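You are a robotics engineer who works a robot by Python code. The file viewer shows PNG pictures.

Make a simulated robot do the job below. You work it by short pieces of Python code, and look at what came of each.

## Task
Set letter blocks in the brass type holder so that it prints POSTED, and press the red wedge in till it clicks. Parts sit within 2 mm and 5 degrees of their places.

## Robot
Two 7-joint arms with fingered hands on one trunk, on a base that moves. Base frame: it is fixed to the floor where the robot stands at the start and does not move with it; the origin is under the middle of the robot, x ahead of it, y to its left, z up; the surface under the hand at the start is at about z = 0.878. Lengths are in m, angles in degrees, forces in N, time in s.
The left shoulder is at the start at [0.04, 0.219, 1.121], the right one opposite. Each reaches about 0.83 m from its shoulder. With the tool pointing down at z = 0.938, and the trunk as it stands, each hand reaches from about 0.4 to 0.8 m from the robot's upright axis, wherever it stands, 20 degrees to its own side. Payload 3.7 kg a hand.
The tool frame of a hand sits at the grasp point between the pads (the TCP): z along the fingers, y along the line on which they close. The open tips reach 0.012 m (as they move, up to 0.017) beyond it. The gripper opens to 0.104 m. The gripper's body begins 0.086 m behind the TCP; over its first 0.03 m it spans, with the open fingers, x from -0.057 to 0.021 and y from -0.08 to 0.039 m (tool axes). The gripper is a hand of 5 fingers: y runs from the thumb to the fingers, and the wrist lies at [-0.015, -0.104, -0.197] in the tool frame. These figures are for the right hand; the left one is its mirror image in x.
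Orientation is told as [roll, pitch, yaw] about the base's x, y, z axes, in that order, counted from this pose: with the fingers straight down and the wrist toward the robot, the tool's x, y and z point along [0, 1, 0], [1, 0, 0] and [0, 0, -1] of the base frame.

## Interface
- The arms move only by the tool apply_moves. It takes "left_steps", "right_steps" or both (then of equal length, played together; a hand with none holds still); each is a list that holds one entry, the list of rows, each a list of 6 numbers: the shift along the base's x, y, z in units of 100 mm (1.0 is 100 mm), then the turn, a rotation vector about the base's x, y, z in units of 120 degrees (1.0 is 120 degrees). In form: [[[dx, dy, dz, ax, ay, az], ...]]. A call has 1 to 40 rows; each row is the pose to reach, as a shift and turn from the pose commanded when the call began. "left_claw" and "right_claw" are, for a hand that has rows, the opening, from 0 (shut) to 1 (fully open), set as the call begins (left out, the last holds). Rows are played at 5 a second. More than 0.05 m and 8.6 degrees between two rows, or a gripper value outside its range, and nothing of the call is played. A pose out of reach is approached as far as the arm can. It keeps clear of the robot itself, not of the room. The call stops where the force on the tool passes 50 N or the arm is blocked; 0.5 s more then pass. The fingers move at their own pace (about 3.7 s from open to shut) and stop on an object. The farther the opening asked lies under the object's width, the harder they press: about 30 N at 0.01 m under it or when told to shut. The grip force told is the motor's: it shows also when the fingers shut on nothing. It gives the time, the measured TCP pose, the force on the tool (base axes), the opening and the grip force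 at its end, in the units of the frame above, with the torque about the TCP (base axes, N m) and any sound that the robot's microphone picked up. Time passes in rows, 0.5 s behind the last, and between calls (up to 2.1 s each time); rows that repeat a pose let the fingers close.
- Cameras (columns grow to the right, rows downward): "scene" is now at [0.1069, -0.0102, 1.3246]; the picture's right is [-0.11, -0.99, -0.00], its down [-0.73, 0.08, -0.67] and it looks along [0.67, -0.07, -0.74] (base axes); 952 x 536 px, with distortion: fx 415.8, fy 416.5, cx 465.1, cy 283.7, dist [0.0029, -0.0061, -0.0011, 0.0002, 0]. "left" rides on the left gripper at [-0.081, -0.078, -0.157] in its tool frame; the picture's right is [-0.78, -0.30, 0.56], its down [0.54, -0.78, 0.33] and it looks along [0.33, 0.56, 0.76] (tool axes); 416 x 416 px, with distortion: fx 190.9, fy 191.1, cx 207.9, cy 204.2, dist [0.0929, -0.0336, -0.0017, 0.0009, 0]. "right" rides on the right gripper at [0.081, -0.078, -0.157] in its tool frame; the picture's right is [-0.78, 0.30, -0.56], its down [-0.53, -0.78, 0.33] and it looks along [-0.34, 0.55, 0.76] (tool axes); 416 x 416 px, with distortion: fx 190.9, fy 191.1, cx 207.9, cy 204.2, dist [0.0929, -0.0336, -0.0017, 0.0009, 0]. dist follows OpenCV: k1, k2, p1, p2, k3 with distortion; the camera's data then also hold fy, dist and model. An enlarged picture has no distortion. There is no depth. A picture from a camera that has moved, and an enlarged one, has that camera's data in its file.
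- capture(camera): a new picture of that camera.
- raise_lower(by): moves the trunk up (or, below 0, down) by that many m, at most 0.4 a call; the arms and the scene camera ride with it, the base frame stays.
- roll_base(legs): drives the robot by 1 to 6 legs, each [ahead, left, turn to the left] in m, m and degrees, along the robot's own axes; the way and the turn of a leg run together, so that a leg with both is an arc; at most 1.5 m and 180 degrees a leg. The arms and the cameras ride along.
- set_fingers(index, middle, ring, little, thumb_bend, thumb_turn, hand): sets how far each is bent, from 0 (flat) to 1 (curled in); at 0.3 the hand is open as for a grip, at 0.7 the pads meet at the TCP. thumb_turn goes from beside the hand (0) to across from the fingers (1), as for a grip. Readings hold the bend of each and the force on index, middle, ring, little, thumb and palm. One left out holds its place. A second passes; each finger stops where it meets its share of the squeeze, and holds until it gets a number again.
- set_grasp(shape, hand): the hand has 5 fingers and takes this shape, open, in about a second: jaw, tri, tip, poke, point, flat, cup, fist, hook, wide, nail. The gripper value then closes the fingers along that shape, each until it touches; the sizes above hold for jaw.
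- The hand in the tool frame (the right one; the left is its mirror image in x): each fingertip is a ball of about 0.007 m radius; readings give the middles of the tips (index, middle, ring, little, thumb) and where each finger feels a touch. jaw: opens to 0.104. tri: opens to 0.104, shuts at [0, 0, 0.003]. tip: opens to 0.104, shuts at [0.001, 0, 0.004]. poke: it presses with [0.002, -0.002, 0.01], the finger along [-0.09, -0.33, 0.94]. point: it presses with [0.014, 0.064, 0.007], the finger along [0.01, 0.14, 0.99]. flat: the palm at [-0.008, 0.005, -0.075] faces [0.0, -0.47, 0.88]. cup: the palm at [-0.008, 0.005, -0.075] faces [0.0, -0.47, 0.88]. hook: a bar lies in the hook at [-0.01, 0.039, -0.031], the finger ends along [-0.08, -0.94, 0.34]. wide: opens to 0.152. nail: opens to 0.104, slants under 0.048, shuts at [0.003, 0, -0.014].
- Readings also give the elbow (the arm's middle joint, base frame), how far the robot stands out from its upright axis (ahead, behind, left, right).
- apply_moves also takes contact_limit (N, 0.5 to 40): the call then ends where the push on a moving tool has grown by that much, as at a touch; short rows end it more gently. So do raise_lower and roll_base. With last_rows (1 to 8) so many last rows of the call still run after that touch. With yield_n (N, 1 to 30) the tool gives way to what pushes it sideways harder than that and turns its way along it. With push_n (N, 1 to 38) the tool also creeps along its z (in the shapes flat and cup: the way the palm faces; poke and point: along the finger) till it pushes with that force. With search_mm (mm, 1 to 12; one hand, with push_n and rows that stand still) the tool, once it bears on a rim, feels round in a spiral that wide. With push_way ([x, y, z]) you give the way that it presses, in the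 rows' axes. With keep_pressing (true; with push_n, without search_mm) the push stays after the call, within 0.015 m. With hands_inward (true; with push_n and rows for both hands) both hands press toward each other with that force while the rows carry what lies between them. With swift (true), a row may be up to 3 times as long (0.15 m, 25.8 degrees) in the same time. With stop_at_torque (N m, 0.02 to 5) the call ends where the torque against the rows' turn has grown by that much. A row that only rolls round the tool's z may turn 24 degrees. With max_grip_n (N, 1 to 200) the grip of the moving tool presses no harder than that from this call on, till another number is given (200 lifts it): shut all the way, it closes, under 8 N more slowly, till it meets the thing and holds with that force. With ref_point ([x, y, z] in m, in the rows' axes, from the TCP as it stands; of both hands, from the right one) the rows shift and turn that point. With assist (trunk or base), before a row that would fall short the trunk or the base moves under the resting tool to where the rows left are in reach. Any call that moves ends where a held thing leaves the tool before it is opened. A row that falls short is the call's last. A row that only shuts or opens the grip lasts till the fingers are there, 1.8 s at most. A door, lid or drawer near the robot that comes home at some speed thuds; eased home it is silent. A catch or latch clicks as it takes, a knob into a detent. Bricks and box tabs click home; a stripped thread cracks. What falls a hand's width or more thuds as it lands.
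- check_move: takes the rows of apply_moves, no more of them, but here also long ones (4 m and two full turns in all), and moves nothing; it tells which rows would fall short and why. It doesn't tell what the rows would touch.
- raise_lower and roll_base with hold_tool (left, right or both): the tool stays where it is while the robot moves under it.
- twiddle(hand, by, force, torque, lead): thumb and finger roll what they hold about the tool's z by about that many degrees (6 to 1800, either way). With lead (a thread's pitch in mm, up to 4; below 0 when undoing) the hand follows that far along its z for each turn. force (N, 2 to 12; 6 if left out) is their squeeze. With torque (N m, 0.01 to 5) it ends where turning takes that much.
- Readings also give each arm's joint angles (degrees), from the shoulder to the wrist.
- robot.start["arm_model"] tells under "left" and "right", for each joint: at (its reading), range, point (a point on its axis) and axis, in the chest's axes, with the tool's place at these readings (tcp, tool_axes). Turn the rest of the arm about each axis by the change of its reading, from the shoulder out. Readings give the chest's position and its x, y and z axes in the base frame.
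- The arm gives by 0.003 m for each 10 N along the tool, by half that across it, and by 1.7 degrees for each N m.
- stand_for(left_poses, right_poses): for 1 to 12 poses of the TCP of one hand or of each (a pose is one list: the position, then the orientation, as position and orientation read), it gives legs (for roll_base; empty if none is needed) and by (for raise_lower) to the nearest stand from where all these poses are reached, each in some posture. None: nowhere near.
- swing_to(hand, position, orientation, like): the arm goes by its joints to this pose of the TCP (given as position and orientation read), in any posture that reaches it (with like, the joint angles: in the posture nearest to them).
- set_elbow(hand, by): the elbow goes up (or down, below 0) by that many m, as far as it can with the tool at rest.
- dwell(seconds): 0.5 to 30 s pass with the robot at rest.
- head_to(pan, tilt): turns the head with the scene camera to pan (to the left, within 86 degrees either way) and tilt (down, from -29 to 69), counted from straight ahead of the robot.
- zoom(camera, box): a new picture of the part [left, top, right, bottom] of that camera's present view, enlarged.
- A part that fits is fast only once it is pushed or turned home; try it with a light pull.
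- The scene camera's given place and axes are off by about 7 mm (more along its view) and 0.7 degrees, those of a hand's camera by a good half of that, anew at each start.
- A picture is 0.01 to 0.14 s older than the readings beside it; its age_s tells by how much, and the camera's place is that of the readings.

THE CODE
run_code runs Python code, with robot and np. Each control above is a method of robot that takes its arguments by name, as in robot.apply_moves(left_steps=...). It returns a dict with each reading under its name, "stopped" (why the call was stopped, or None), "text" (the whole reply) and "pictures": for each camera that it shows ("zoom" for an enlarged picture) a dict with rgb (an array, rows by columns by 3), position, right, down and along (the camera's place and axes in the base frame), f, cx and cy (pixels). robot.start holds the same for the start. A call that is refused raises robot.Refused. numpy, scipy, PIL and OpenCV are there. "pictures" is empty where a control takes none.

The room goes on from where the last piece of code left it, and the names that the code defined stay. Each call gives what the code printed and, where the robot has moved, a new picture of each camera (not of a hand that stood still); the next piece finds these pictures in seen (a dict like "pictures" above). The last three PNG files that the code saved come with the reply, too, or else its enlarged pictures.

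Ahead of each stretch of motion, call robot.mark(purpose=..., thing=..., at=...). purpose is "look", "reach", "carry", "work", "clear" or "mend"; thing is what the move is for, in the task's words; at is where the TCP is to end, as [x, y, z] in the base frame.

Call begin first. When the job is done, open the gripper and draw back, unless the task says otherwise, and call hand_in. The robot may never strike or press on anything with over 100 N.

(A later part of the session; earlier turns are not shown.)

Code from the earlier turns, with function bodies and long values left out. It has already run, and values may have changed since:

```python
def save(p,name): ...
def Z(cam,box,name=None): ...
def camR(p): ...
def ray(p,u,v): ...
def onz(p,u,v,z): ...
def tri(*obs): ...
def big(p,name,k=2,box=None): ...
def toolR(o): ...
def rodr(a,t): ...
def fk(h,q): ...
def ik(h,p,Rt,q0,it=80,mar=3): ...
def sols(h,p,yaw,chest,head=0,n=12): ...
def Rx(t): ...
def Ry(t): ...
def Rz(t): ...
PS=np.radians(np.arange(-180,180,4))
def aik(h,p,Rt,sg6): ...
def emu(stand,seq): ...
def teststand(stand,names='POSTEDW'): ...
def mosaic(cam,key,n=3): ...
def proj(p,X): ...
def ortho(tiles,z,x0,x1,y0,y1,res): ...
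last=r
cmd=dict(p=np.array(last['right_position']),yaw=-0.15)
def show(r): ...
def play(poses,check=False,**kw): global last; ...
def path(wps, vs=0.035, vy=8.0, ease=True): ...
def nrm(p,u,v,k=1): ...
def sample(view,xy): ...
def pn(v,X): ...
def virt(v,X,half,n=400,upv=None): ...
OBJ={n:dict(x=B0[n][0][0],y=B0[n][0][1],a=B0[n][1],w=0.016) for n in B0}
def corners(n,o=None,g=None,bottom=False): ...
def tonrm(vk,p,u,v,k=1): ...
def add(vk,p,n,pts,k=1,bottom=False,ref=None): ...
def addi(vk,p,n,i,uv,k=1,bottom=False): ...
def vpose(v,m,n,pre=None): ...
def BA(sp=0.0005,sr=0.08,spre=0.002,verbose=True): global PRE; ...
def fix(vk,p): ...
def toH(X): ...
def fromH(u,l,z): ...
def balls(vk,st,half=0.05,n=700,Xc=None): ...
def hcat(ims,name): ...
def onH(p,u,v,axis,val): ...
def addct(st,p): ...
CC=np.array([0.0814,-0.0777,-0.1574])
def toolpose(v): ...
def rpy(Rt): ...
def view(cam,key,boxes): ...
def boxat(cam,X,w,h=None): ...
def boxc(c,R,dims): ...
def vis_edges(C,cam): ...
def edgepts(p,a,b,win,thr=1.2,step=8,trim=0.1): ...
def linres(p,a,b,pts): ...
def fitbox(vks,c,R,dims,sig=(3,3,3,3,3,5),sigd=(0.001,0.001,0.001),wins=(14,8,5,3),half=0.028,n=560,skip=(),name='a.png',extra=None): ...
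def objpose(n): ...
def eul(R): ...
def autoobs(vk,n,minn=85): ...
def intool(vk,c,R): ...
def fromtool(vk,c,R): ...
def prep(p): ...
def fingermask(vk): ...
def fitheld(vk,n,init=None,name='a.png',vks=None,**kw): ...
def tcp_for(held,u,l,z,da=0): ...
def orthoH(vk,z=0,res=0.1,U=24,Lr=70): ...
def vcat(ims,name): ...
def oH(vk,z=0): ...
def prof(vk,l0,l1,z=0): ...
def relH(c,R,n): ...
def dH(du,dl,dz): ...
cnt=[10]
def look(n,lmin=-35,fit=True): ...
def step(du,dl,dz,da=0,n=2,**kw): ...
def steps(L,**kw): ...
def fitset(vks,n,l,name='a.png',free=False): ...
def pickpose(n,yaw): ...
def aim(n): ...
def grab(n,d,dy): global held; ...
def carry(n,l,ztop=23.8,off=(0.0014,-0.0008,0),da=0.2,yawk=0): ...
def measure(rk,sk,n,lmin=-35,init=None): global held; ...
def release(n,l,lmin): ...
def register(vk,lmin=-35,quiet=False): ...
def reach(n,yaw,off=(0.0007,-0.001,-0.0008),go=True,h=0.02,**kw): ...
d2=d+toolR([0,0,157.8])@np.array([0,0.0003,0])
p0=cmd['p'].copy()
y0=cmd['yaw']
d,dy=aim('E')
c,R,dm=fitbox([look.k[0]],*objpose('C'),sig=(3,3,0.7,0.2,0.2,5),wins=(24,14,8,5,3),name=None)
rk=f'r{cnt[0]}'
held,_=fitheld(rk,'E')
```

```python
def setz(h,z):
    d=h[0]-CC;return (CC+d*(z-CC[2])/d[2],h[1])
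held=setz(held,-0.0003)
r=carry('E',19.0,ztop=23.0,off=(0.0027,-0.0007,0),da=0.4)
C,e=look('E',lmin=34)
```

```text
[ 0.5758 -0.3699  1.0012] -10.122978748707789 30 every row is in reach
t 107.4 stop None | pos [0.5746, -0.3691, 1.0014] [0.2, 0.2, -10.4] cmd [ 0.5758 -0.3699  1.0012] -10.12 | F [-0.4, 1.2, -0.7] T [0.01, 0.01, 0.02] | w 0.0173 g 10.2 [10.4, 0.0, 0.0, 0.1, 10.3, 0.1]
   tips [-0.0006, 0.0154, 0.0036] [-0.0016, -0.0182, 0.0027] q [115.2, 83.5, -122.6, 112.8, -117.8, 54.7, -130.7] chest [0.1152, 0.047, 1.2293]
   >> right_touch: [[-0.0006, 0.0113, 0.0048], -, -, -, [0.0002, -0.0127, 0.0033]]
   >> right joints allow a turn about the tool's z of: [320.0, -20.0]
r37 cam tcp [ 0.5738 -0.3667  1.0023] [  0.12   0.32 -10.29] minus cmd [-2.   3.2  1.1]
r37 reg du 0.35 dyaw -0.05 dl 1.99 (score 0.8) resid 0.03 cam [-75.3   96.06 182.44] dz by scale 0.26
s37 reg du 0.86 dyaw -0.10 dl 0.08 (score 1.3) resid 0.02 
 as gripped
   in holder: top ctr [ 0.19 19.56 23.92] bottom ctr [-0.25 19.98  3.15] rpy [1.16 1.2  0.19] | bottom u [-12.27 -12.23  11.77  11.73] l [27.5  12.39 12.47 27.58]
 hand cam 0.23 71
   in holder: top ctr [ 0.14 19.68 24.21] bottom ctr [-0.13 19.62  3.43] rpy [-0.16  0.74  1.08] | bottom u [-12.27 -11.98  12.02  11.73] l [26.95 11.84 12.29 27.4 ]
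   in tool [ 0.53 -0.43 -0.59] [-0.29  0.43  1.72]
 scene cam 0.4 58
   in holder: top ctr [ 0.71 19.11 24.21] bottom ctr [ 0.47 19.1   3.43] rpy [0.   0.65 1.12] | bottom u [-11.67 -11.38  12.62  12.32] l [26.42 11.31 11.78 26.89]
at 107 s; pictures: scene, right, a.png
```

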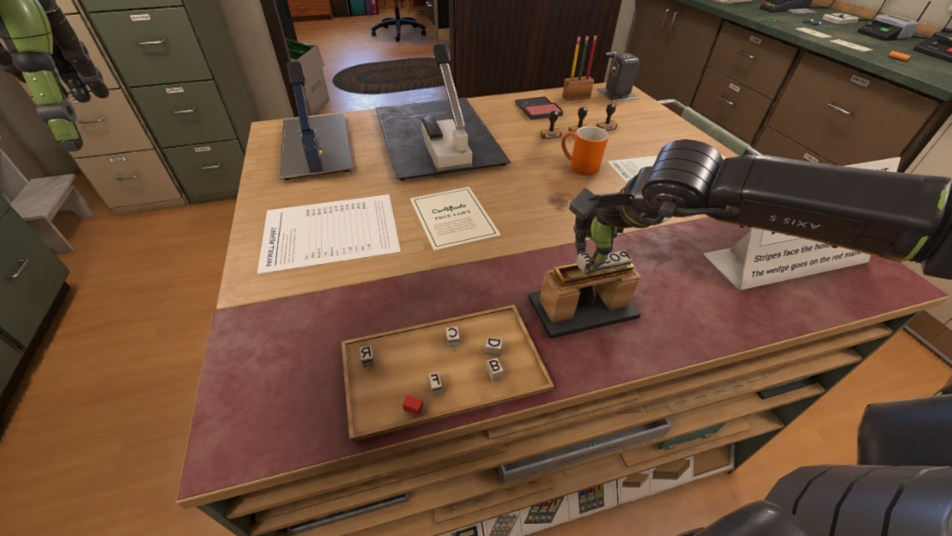

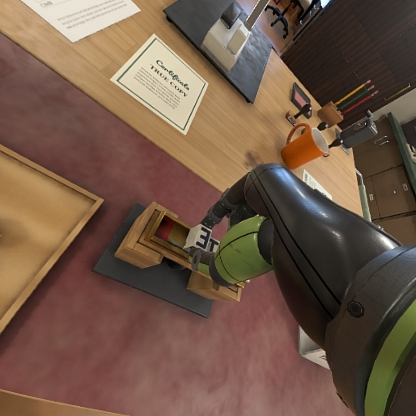

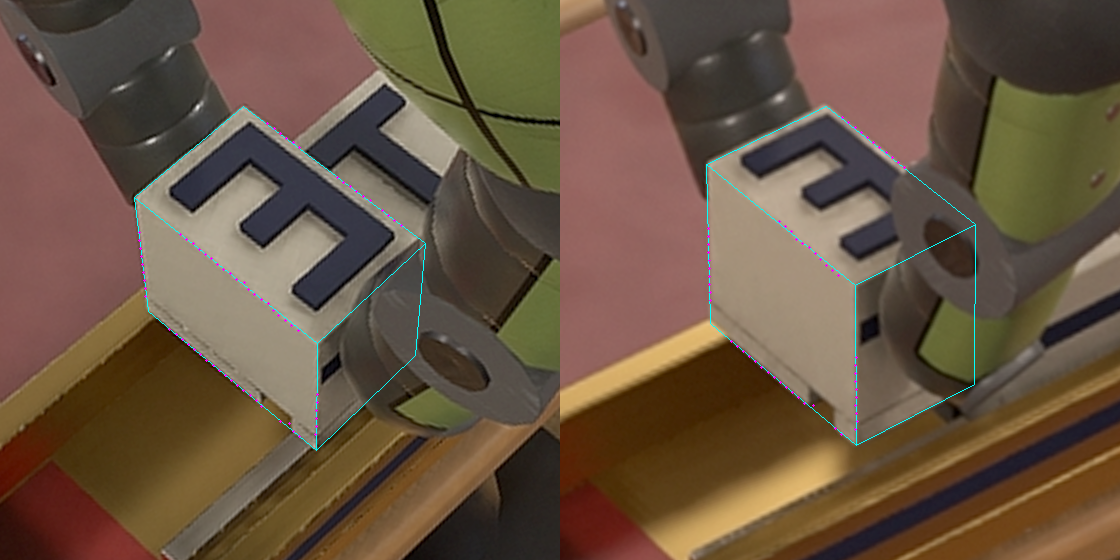

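```python
held=measure.h
r=steps([(0,-0.5,-1.3,-0.5),(0,-1.0,-2.5,-1.0)])
C,e=look('E',lmin=34)
```

```text
t 108.1 stop None | pos [0.5741, -0.3703, 0.998] [0.1, 0.2, -11.1] cmd [ 0.5756 -0.3708  0.9987] -11.12 | F [0.9, -0.6, -0.7] T [0.05, 0.03, 0.05] | w 0.0173 g 10.0 [10.3, 0.1, 0.0, 0.0, 10.3, 0.0]
   tips [-0.0006, 0.0154, 0.0036] [-0.0016, -0.0182, 0.0027] q [114.7, 83.5, -122.7, 112.8, -118.4, 54.7, -129.6] chest [0.1153, 0.0469, 1.2293]
   >> right_touch: [[0.0002, 0.0108, 0.0036], -, -, -, [-0.0007, -0.0126, 0.003]]
   >> right joints allow a turn about the tool's z of: [320.0, -20.0]
r38 cam tcp [ 0.5742 -0.3695  0.9979] [  0.32   0.32 -11.12] minus cmd [-1.4  1.3 -0.8]
r38 reg du 1.64 dyaw -0.03 dl 0.87 (score 1.2) resid 0.03 cam [-74.59  94.99 179.06] dz by scale -0.19
s38 reg du 0.77 dyaw -0.09 dl -0.01 (score 1.3) resid 0.02 
 as gripped
   in holder: top ctr [-0.24 18.1  20.56] bottom ctr [-0.5  18.12 -0.21] rpy [0.04 0.74 0.27] | bottom u [-12.54 -12.47  11.53  11.46] l [25.62 10.5  10.62 25.73]
 hand cam 0.26 76
   in holder: top ctr [-0.33 18.12 20.63] bottom ctr [-0.47 18.15 -0.14] rpy [0.11 0.38 0.3 ] | bottom u [-12.51 -12.43  11.57  11.49] l [25.65 10.54 10.66 25.77]
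   in tool [ 0.54 -0.53 -0.66] [-0.23  0.06  1.74]
 scene cam 0.31 61
   in holder: top ctr [ 0.48 17.62 20.63] bottom ctr [ 0.36 17.65 -0.14] rpy [0.1  0.32 0.51] | bottom u [-11.71 -11.57  12.43  12.29] l [25.1   9.99 10.2  25.32]
at 108 s; pictures: scene, right, a.png
```

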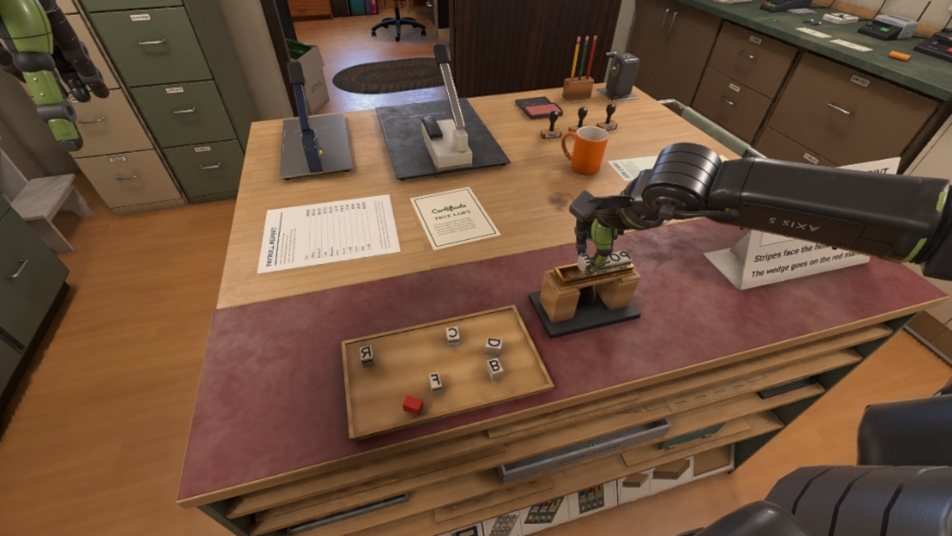

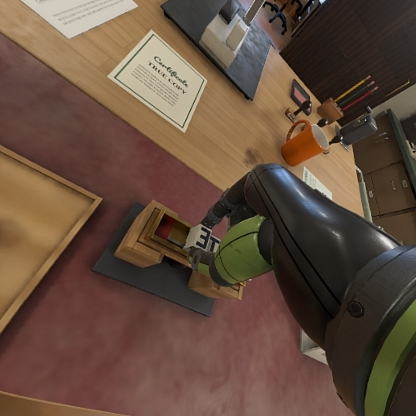

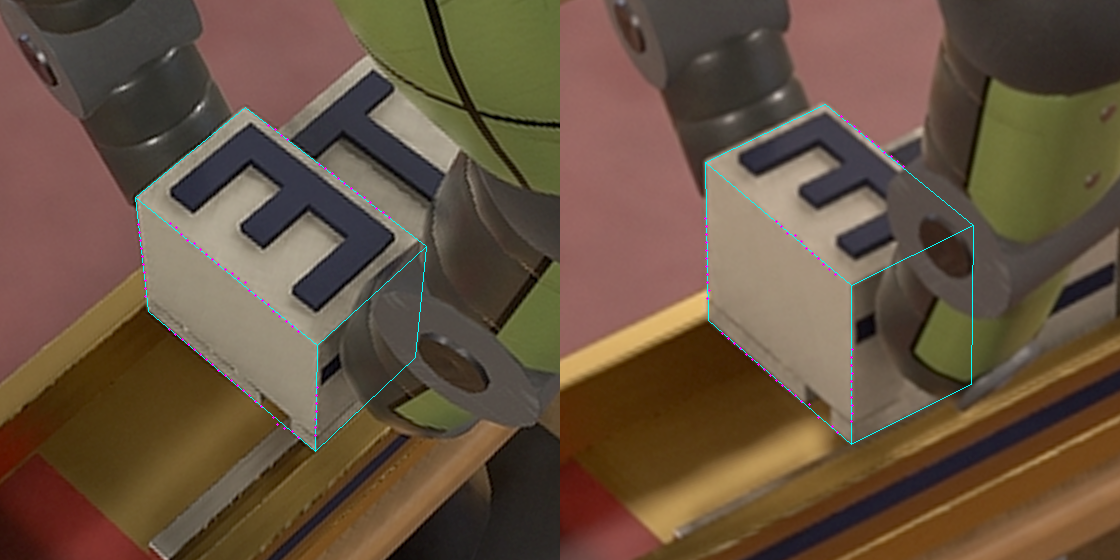

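```python
r=steps([(0.4,0,-0.2),(0.45,0,-1.2),(0.45,-0.1,-3.5),(0.4,-0.5,-6.8),(0.4,-1.6,-8.6),(0.4,-2.7,-8.9),(0.4,-2.7,-9.7)],contact_limit=3)
C,e=look('E',lmin=34)
```

```text
t 109.7 stop None | pos [0.5748, -0.3711, 0.9898] [0.1, 0.2, -11.1] cmd [ 0.5755 -0.3736  0.989 ] -11.12 | F [-1.2, 0.8, 0.0] T [0.0, 0.01, -0.02] | w 0.0186 g 10.6 [9.4, 0.0, 0.1, 0.1, 10.3, 0.1]
   tips [0.0005, 0.0159, 0.0047] [0.0012, -0.0178, 0.0032] q [113.4, 83.4, -123.2, 112.0, -119.3, 53.0, -129.3] chest [0.115, 0.0472, 1.2293]
   >> right_touch: [[0.0002, 0.011, 0.0042], -, -, -, [0.0013, -0.013, 0.0031]]
   >> right joints allow a turn about the tool's z of: [320.0, -20.0]
r39 cam tcp [ 0.5743 -0.3733  0.9895] [  0.2    0.41 -11.11] minus cmd [-1.3  0.3  0.5]
r39 reg du 1.44 dyaw -0.07 dl 0.13 (score 0.9) resid 0.02 cam [-73.45  92.37 170.17] dz by scale -0.16
s39 reg du 0.79 dyaw -0.11 dl 0.01 (score 1.2) resid 0.01 
 as gripped
   in holder: top ctr [ 0.61 15.13 11.7 ] bottom ctr [ 0.31 15.1  -9.07] rpy [-0.07  0.84  0.25] | bottom u [-11.72 -11.66  12.34  12.28] l [22.61  7.49  7.6  22.71]
 hand cam 0.33 74
   in holder: top ctr [ 0.87 15.6  11.79] bottom ctr [ 0.59 16.04 -8.98] rpy [ 1.2   0.82 -1.78] | bottom u [-11.17 -11.65  12.34  12.82] l [23.97  8.86  8.12 23.22]
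   in tool [ 1.   -0.19 -0.68] [ 1.    0.41 -0.31]
 scene cam 0.31 48
   in holder: top ctr [ 1.62 15.14 11.79] bottom ctr [ 1.36 15.56 -8.98] rpy [ 1.13  0.77 -1.73] | bottom u [-10.41 -10.87  13.12  13.58] l [23.47  8.37  7.65 22.75]
at 110 s; pictures: scene, right, a.png
```

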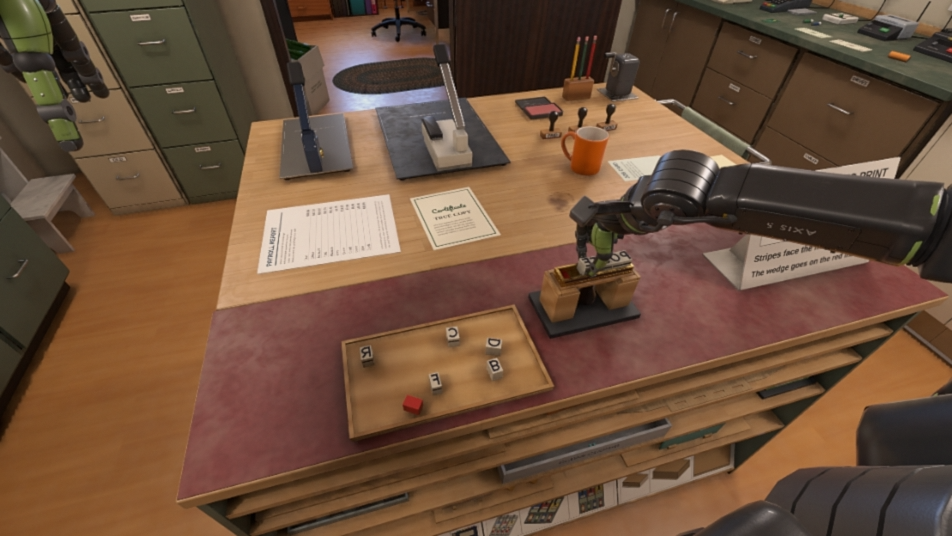

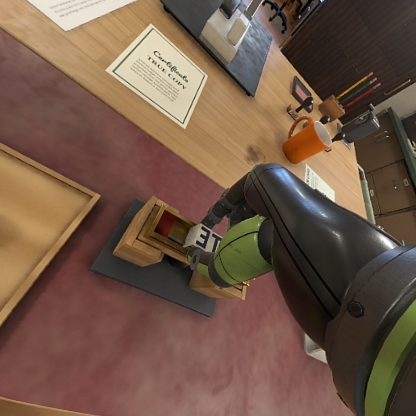

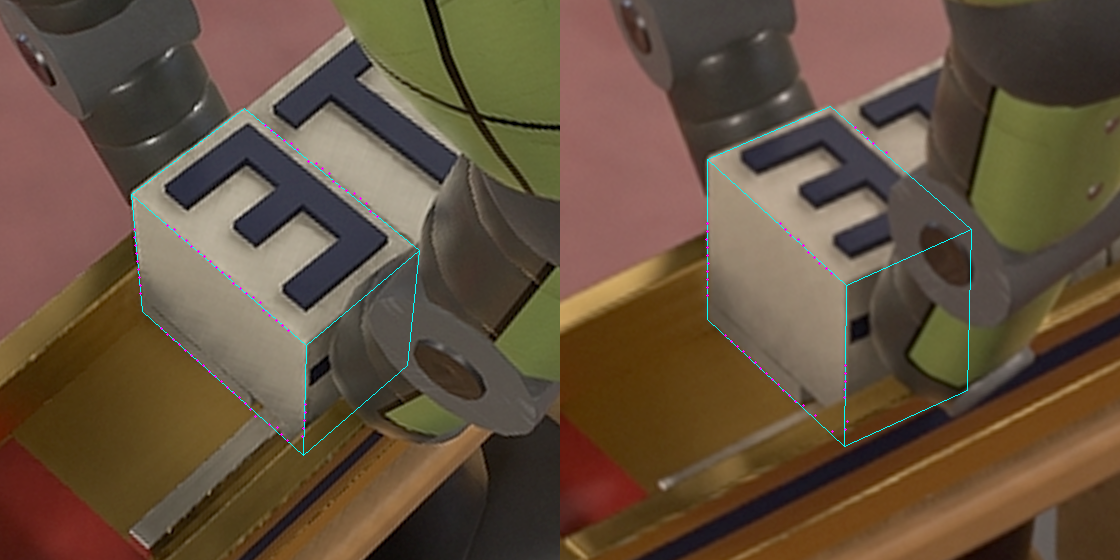

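```python
release('E',15.9,34)
GRIP=np.array([0.0002,-0.001,0.0])
for y in (54.9,-305.1): ps=reach('D',y,go=False)
ch=np.array(last['chest position'])
for yw in (20,40,55):
    q,m,el=aik('right',pickpose('D',yw)-ch,toolR([0,0,yw]),1)
    print(yw);print(np.c_[np.degrees(PS),q,m][45:80:4].round(0))
```

```text
t 112.3 stop None | pos [0.5759, -0.3662, 1.0201] [0.1, 0.2, -11.1] cmd [ 0.5765 -0.3677  1.019 ] -11.12 | F [-0.2, 0.8, -0.2] T [-0.01, -0.01, 0.01] | w 0.0415 g 0.0 [0.1, 0.0, 0.1, 0.1, 0.0, 0.1]
   tips [-0.0002, 0.0282, 0.0037] [-0.0002, -0.0289, 0.0024] q [115.8, 83.4, -120.0, 113.2, -116.0, 58.0, -131.0] chest [0.1152, 0.0472, 1.2293]
   >> right joints allow a turn about the tool's z of: [320.0, -20.0]
r40 cam tcp [ 0.5739 -0.3659  1.0187] [  0.26   0.35 -11.23] minus cmd [-2.6  1.8 -0.3]
r40 reg du 0.10 dyaw -0.07 dl 0.98 (score 1.0) resid 0.02 cam [-73.65  98.77 199.85] dz by scale -0.39
s40 reg du 0.90 dyaw -0.12 dl 0.17 (score 1.2) resid 0.01 
E 0.3904846242561104 113
   in holder: top ctr [ 0.19 16.12 11.2 ] bottom ctr [ 0.19 16.12 -9.58] rpy [ 0.   -0.   -1.76] | bottom u [-11.57 -12.03  11.96  12.42] l [24.04  8.94  8.2  23.31]
E 0.5306404290316524 95
   in holder: top ctr [ 0.8  15.71 11.2 ] bottom ctr [ 0.8  15.71 -9.58] rpy [ 0.   -0.   -1.91] | bottom u [-10.94 -11.45  12.54  13.05] l [23.66  8.56  7.76 22.87]
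12 right hand would fall short: row 8, 9, 10, 11, 12 (row 8: joint 7 at its end (1 is at the shoulder); short by 0.017 m and 6.0 degrees; another posture of the arm reaches the last pose; with assist the robot looks for a place from which the rows are in reach)
40 every row is in reach
20
[[   0.   11.    3.   13.  121. -160.  100.  156.    4.]
 [  16.    9.   16.    5.  121. -152.   94.  169.    3.]
 [  32.    9.   29.   -4.  121. -144.   87. -179.   -7.]
 [  48.   11.   43.  -14.  121. -139.   78. -168.    4.]
 [  64.   19.   55.  -28.  121. -135.   68. -157.   15.]
 [  80.   36.   65.  -52.  121. -134.   58. -145.   23.]
 [  96.   70.   70.  -93.  121. -134.   47. -133.   23.]
 [ 112.  103.   64. -131.  121. -139.   37. -117.   16.]
 [ 128.  118.   54. -154.  121. -150.   29.  -95.   -7.]]
40
[[   0.   15.    5.   17.  115. -148.  106.  138.    9.]
 [  16.   13.   17.    8.  115. -138.   98.  150.   17.]
 [  32.   12.   30.   -1.  115. -130.   88.  160.   12.]
 [  48.   13.   43.  -12.  115. -123.   77.  168.    4.]
 [  64.   20.   56.  -26.  115. -117.   64.  175.   -3.]
 [  80.   36.   66.  -49.  115. -113.   52. -178.   -6.]
 [  96.   69.   71.  -90.  115. -111.   39. -170.    2.]
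 [ 112.  103.   66. -130.  115. -110.   26. -161.   11.]
 [ 128.  119.   56. -154.  115. -119.   13. -144.   -7.]]
55
[[   0.   19.    6.   18.  109. -142.  112.  127.    3.]
 [  16.   16.   18.    8.  109. -130.  102.  137.   13.]
 [  32.   15.   31.   -1.  109. -120.   91.  144.   24.]
 [  48.   17.   43.  -13.  109. -112.   79.  150.   22.]
 [  64.   24.   55.  -28.  109. -105.   67.  155.   17.]
 [  80.   40.   65.  -51.  109.  -98.   53.  158.   14.]
 [  96.   70.   69.  -90.  109.  -90.   40.  159.   13.]
 [ 112.  101.   65. -128.  109.  -79.   26.  157.   15.]
 [ 128.  117.   55. -152.  109.  -57.   14.  142.   -5.]]
at 112 s; pictures: scene, right, a.png, b.png
```

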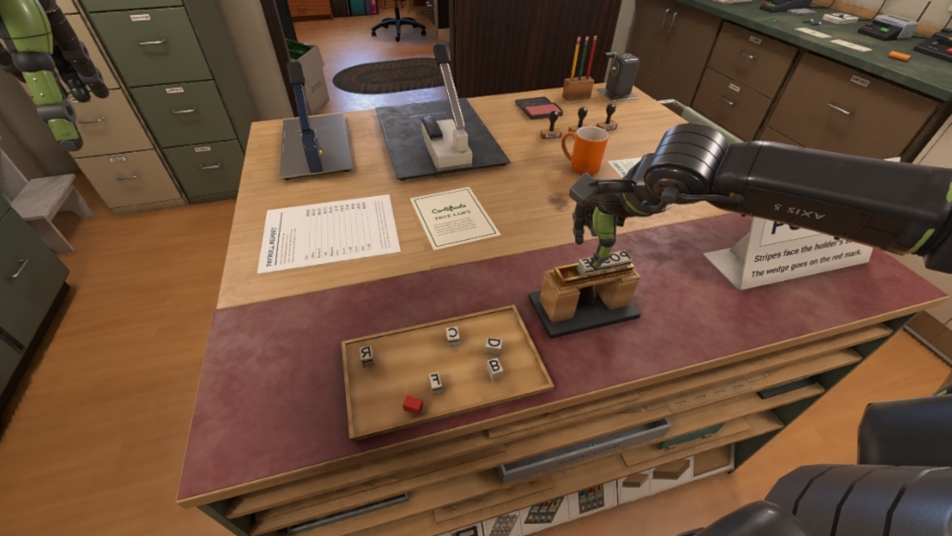

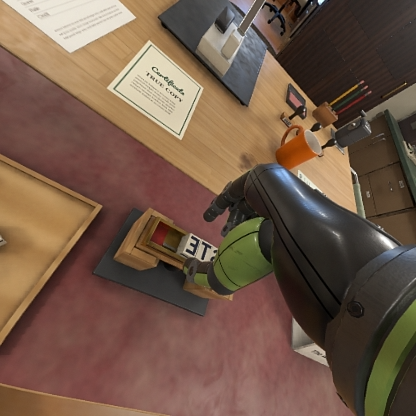

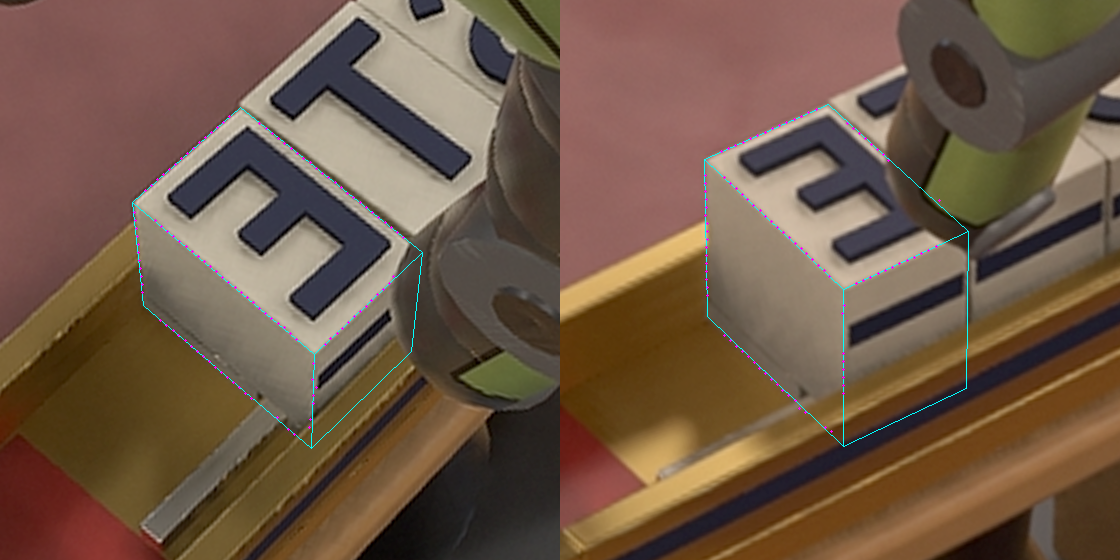

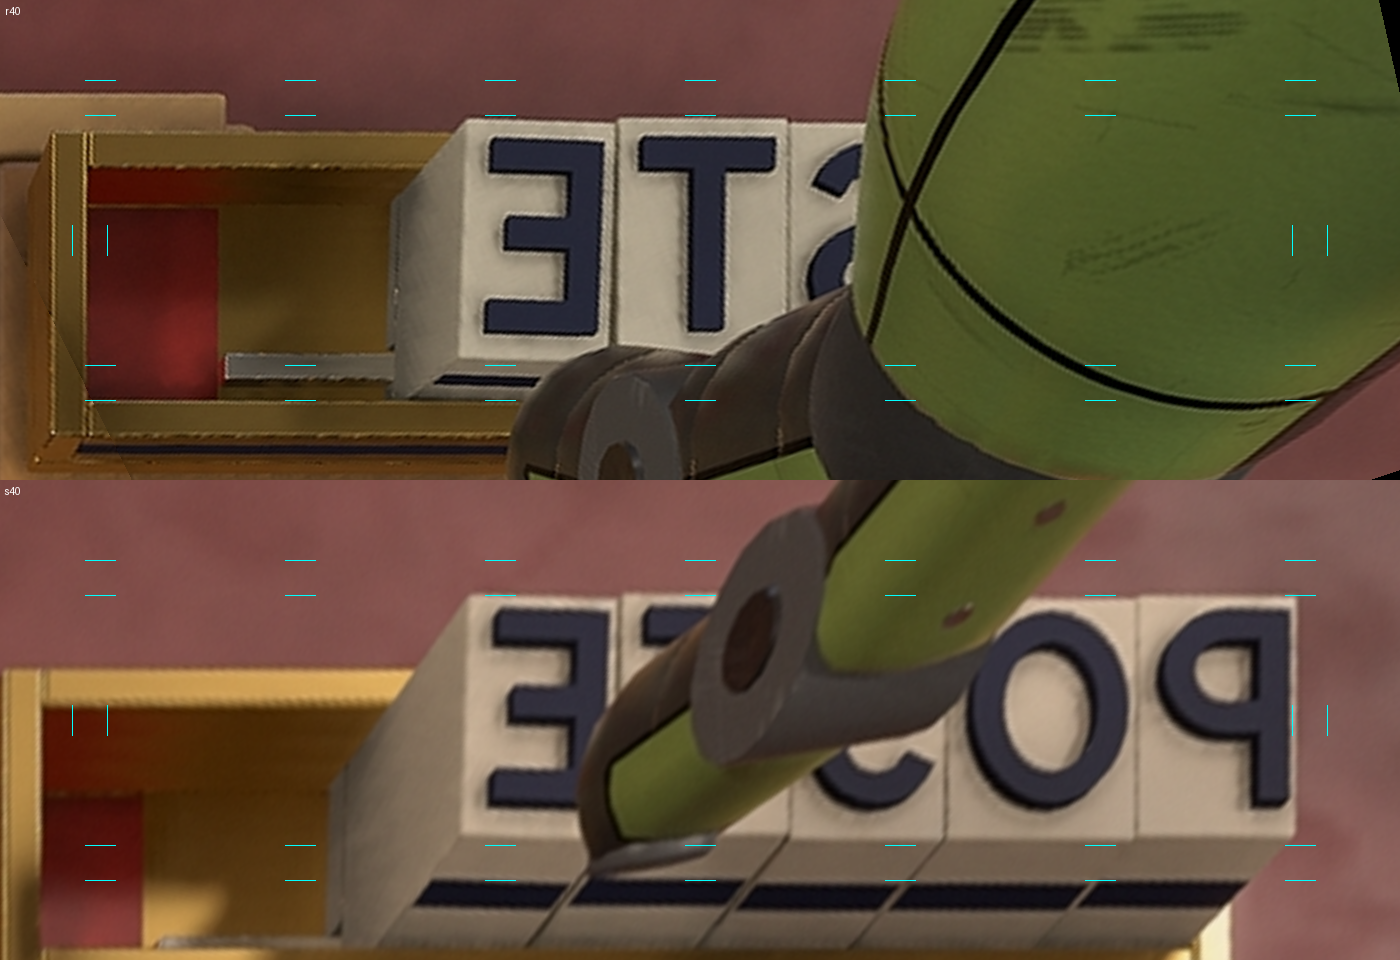

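```python
d,dy=reach('D',-305.1,off=(0.001,0,-0.0005))
```

```text
40 every row is in reach
t 120.8 stop None | pos [0.5478, -0.1916, 0.9296] [0.2, -0.1, 55.1] cmd [ 0.5499 -0.1943  0.9301] -305.1 | F [0.1, -0.2, 1.0] T [-0.01, 0.04, 0.0] | w 0.0415 g 0.1 [0.1, 0.0, 0.1, 0.1, 0.0, 0.0]
   tips [-0.0002, 0.0282, 0.0037] [-0.0002, -0.0289, 0.0024] q [104.2, 65.8, -127.9, 110.7, -78.8, 28.9, 157.9] chest [0.1162, 0.0467, 1.2304]
   >> right joints allow a turn about the tool's z of: [0.0, -330.0]
r41 cam tcp [ 0.5474 -0.1911  0.931 ] [ 0.23 -0.14 55.18] minus cmd [-2.5  3.2  0.9]
D world [ 0.5485 -0.194   0.9109] [-0.06  0.2  54.85] in tool [-2.6  -1.79 20.09] dyaw -0.33 rms 0.2598664367810369 151
move [  1.81  -2.16 -20.11]
at 121 s; pictures: scene, right, a.png
```

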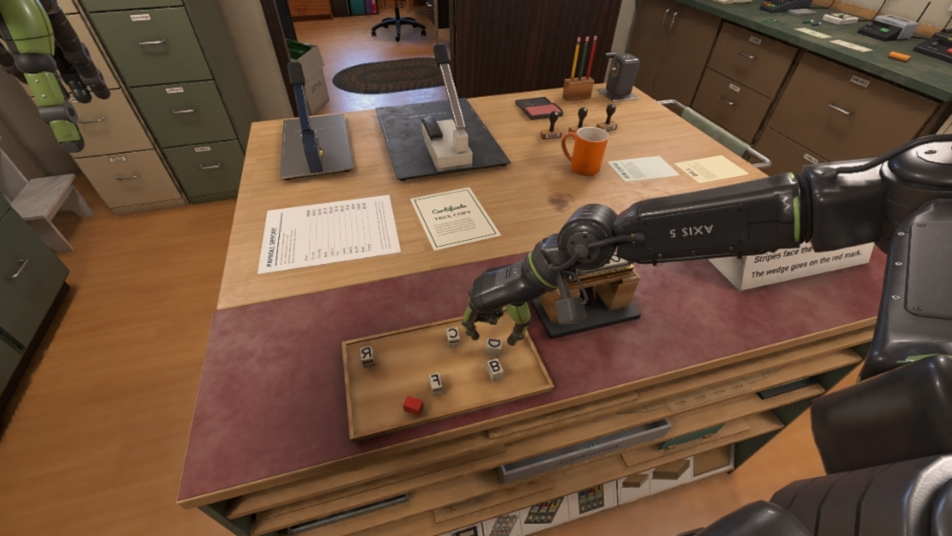

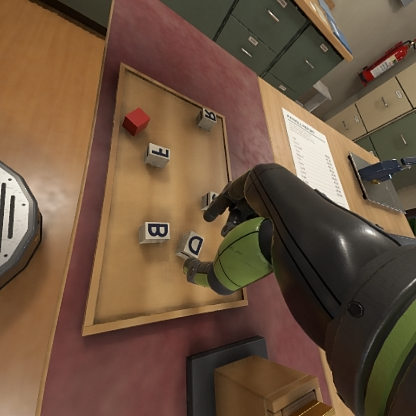

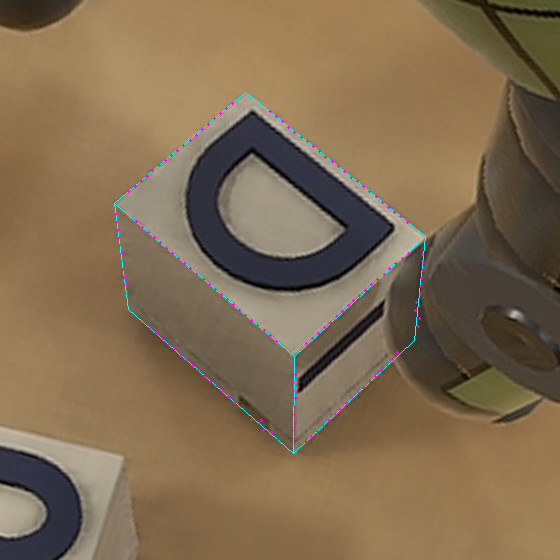

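```python
print(play(path([(cmd['p']+d,cmd['yaw']+dy)],vs=0.012),check=True))
grab('D',d*[0.85,0.85,1]+[0,0,-0.0003],dy)
```

```text
every row is in reach
t 122.0 stop None | pos [0.5506, -0.1947, 0.9096] [0.2, 0.4, 54.6] cmd [ 0.5515 -0.1961  0.9096] -305.43 | F [-0.3, -0.2, 0.1] T [-0.01, 0.04, 0.02] | w 0.0415 g 0.0 [0.0, 0.1, 0.1, 0.1, 0.1, 0.0]
   tips [-0.0002, 0.0282, 0.0037] [-0.0002, -0.0289, 0.0024] q [101.5, 64.5, -128.4, 109.0, -79.8, 26.5, 157.9] chest [0.1161, 0.0467, 1.2303]
   >> right joints allow a turn about the tool's z of: [0.0, -330.0]
t 123.7 stop None | pos [0.5502, -0.1954, 0.9103] [0.2, 0.4, 54.6] cmd [ 0.5515 -0.1961  0.9096] -305.43 | F [0.3, 0.1, 0.6] T [-0.01, -0.03, -0.01] | w 0.0184 g 9.9 [9.5, 0.0, 0.0, 0.0, 9.6, 0.0]
   tips [-0.0007, 0.0141, 0.003] [0.0002, -0.0196, 0.0018] q [101.4, 64.6, -128.4, 108.9, -79.6, 26.5, 157.7] chest [0.116, 0.0467, 1.2304]
   >> right_mean force: [0.03, 0.12, 0.09]
   >> right_touch: [[0.0, 0.0093, 0.0039], -, -, -, [0.0005, -0.0147, 0.0028]]
   >> right joints allow a turn about the tool's z of: [0.0, -330.0]
r42 cam tcp [ 0.5503 -0.195   0.9099] [ 0.25  0.41 54.62] minus cmd [-1.1  1.1  0.3]
world [ 0.5483 -0.1972  0.9102] [-0.17 -1.7  56.74] | in tool [ 0.36 -3.   -0.23] [-0.43 -2.1   2.12] | rms 0.23 92 [0.21 0.1  0.31 0.14 0.52 0.24]
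at 124 s; pictures: scene, right, a.png
```

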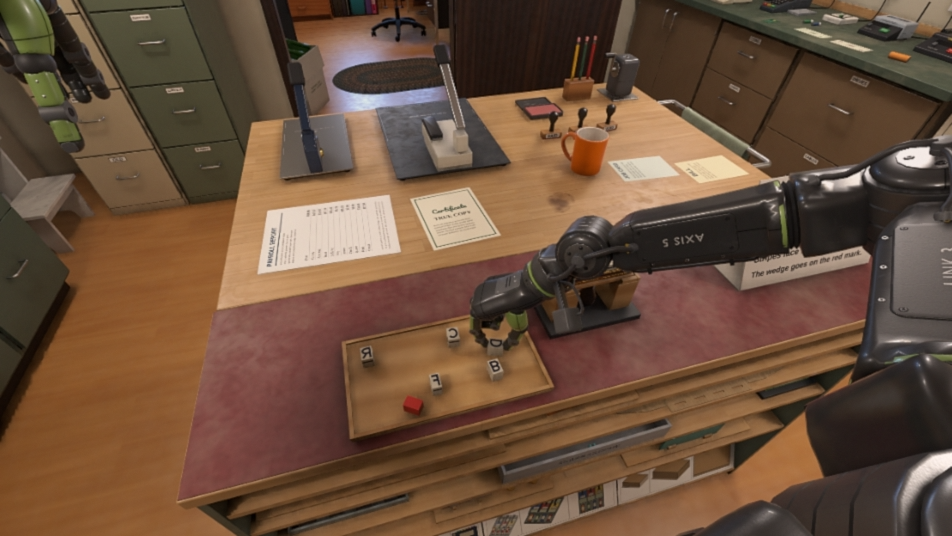

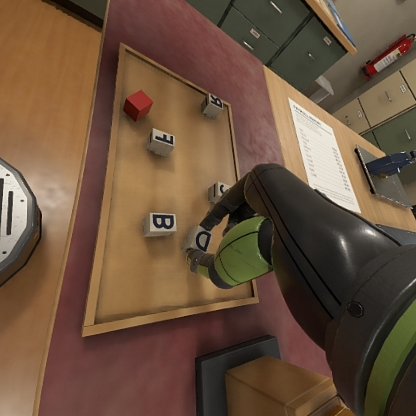

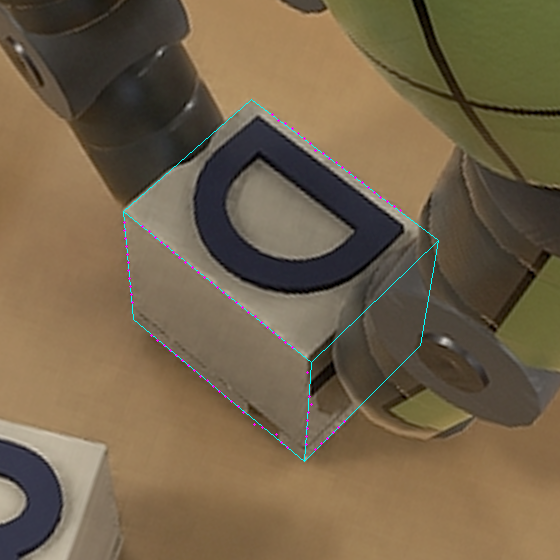

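```python
tg,yw=tcp_for(held,0.2,36.0,24.0,0.2);tg=tg+[0.0024,-0.0007,0]
p0=cmd['p'].copy();y0=cmd['yaw']
ps=path([(p0+[0,0,0.025],y0),(np.array([0.555,-0.215,1.0]),y0+70),(np.array([0.562,-0.26,1.03]),y0+150),(np.array([tg[0],tg[1],1.03])+dH(0,4,0),yw),(tg,yw)],vs=0.022,vy=8.4)
t=play(ps,check=True) if len(ps)<=40 else 'long';print(len(ps),t);assert 'every' in t
robot.mark(purpose='carry',thing='letter block D',at=(tg+dH(0,-3.5,-13)).tolist())
r=play(ps)
C,e=look('D',lmin=45)
```

```text
39 every row is in reach
t 132.0 stop None | pos [0.5791, -0.3531, 1.0027] [0.0, 0.0, -11.7] cmd [ 0.5809 -0.3536  1.0022] -11.62 | F [0.3, 0.4, 0.3] T [0.0, -0.01, -0.01] | w 0.018 g 10.3 [8.8, 0.0, 0.1, 0.1, 8.7, 0.0]
   tips [-0.0007, 0.0141, 0.003] [0.0002, -0.0196, 0.0018] q [114.6, 81.0, -122.9, 114.1, -120.2, 55.8, -124.8] chest [0.114, 0.0466, 1.2302]
   >> right_touch: [[0.0002, 0.0102, 0.0041], -, -, -, [0.0005, -0.0135, 0.0031]]
   >> right joints allow a turn about the tool's z of: [320.0, -20.0]
r43 cam tcp [ 0.5797 -0.3535  1.0023] [  0.04  -0.   -11.58] minus cmd [-1.2  0.   0.1]
r43 reg du 2.26 dyaw -0.12 dl 0.31 (score 1.2) resid 0.01 cam [-72.59 113.74 183.08] dz by scale 0.76
s43 reg du 0.86 dyaw -0.10 dl 0.03 (score 1.2) resid 0.02 
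 as gripped
   in holder: top ctr [-0.68 35.25 25.03] bottom ctr [ 0.09 35.11  4.27] rpy [-0.39 -2.1   0.12] | bottom u [-11.93 -11.89  12.1   12.06] l [44.1  26.06 26.12 44.15]
 hand cam 0.37 73
   in holder: top ctr [-0.28 35.37 25.01] bottom ctr [ 0.36 35.33  4.24] rpy [-0.1  -1.76 -0.74] | bottom u [-11.52 -11.75  12.24  12.47] l [44.49 26.46 26.16 44.19]
   in tool [ 0.5  -2.61 -0.21] [-0.14 -1.76  1.26]
 scene cam 0.47 60
   in holder: top ctr [-0.73 35.58 25.01] bottom ctr [-0.14 35.52  4.24] rpy [-0.13 -1.63 -1.04] | bottom u [-11.97 -12.3   11.69  12.02] l [44.75 26.73 26.29 44.32]
at 132 s; pictures: scene, right, a.png
```

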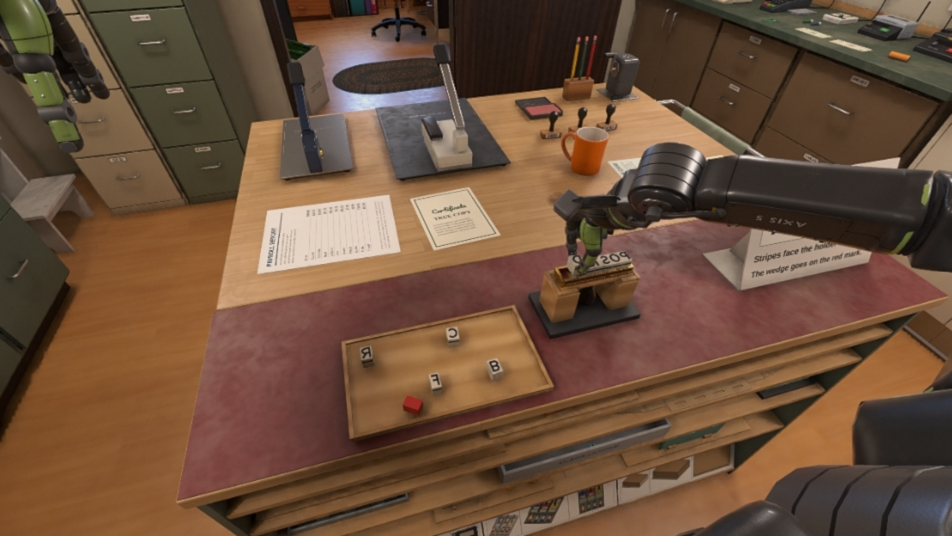

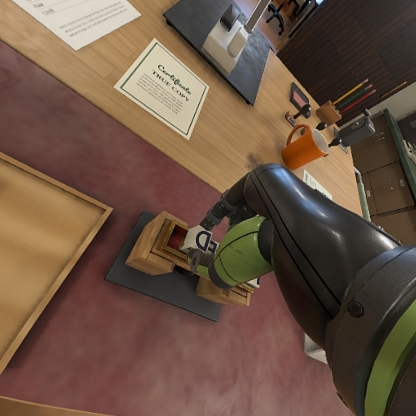

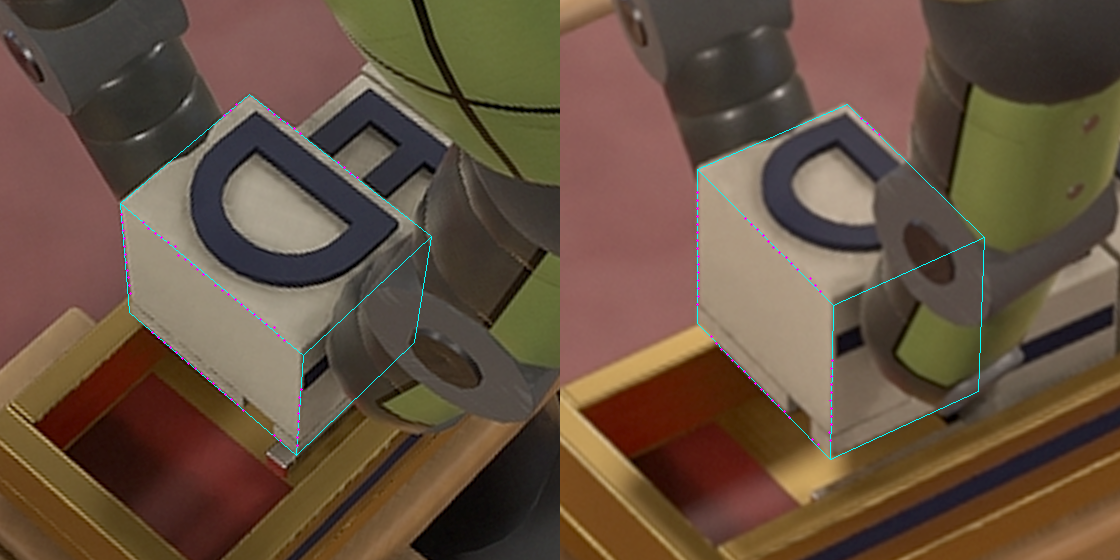

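```python
held=measure.h
cmd['tilt']=np.zeros(3)
def tsteps(L,dtilt,fr=None,**kw):
    # small steps in the holder's frame, with a tilt (rotation vector in degrees, holder axes)
    global last
    tv=Rz(np.radians(OBJ['H']['a']))@np.array(dtilt,float);fr=fr or [(i+1)/len(L) for i in range(len(L))]
    rows=[[*(dH(*s[:3])*10),*((tv*f+[0,0,s[3] if len(s)>3 else 0])/120)] for s,f in zip(L,fr)]
    r=robot.apply_moves(right_steps=[np.array(rows).tolist()],**kw);assert r['stopped'] is None,r['text']
    cmd['p']=cmd['p']+dH(*L[-1][:3]);cmd['yaw']+=L[-1][3] if len(L[-1])>3 else 0;cmd['tilt']=cmd['tilt']+dtilt
    last=r;show(r);return r
r=tsteps([(0,0,-0.9,0.4),(-0.1,0,-1.7,0.8)],[0,1.7,0])
C,e=look('D',lmin=45)
vcat([oH(look.k[0]),oH(look.k[1])],'b.png')
```

```text
t 132.7 stop None | pos [0.5794, -0.3538, 1.0006] [0.0, 1.7, -11.3] cmd [ 0.5808 -0.3536  1.0005] -10.82 | F [-0.8, -0.3, 0.1] T [0.0, -0.04, 0.01] | w 0.018 g 10.4 [8.8, 0.0, 0.0, 0.1, 8.9, 0.1]
   tips [-0.0007, 0.0141, 0.003] [0.0002, -0.0196, 0.0018] q [114.5, 80.0, -122.8, 112.6, -117.5, 56.1, -126.9] chest [0.1142, 0.0467, 1.2302]
   >> right_touch: [[-0.0005, 0.0102, 0.0039], -, -, -, [0.0002, -0.0138, 0.0037]]
   >> right joints allow a turn about the tool's z of: [320.0, -20.0]
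r44 cam tcp [ 0.5795 -0.3531  1.0008] [  0.03   1.82 -11.04] minus cmd [-1.2  0.4  0.2]
r44 reg du 1.50 dyaw -0.12 dl 0.40 (score 1.2) resid 0.01 cam [-67.73 113.21 183.67] dz by scale 0.77
s44 reg du 0.79 dyaw -0.09 dl 0.11 (score 1.1) resid 0.04 
 as gripped
   in holder: top ctr [ 0.26 35.63 23.31] bottom ctr [ 0.24 35.6   2.54] rpy [-0.07  0.06 -0.2 ] | bottom u [-11.73 -11.79  12.21  12.27] l [44.66 26.63 26.54 44.58]
 hand cam 0.43 75
   in holder: top ctr [ 0.29 35.62 23.31] bottom ctr [ 0.   35.6   2.54] rpy [-0.06  0.79 -0.67] | bottom u [-11.89 -12.1   11.9   12.11] l [44.76 26.73 26.45 44.48]
   in tool [ 0.49 -2.58 -0.21] [-0.11 -1.03  0.78]
 scene cam 0.31 57
   in holder: top ctr [-0.15 35.87 23.31] bottom ctr [-0.48 35.89  2.54] rpy [ 0.05  0.89 -0.68] | bottom u [-12.37 -12.58  11.42  11.63] l [45.05 27.02 26.74 44.77]
at 133 s; pictures: scene, a.png, b.png
```

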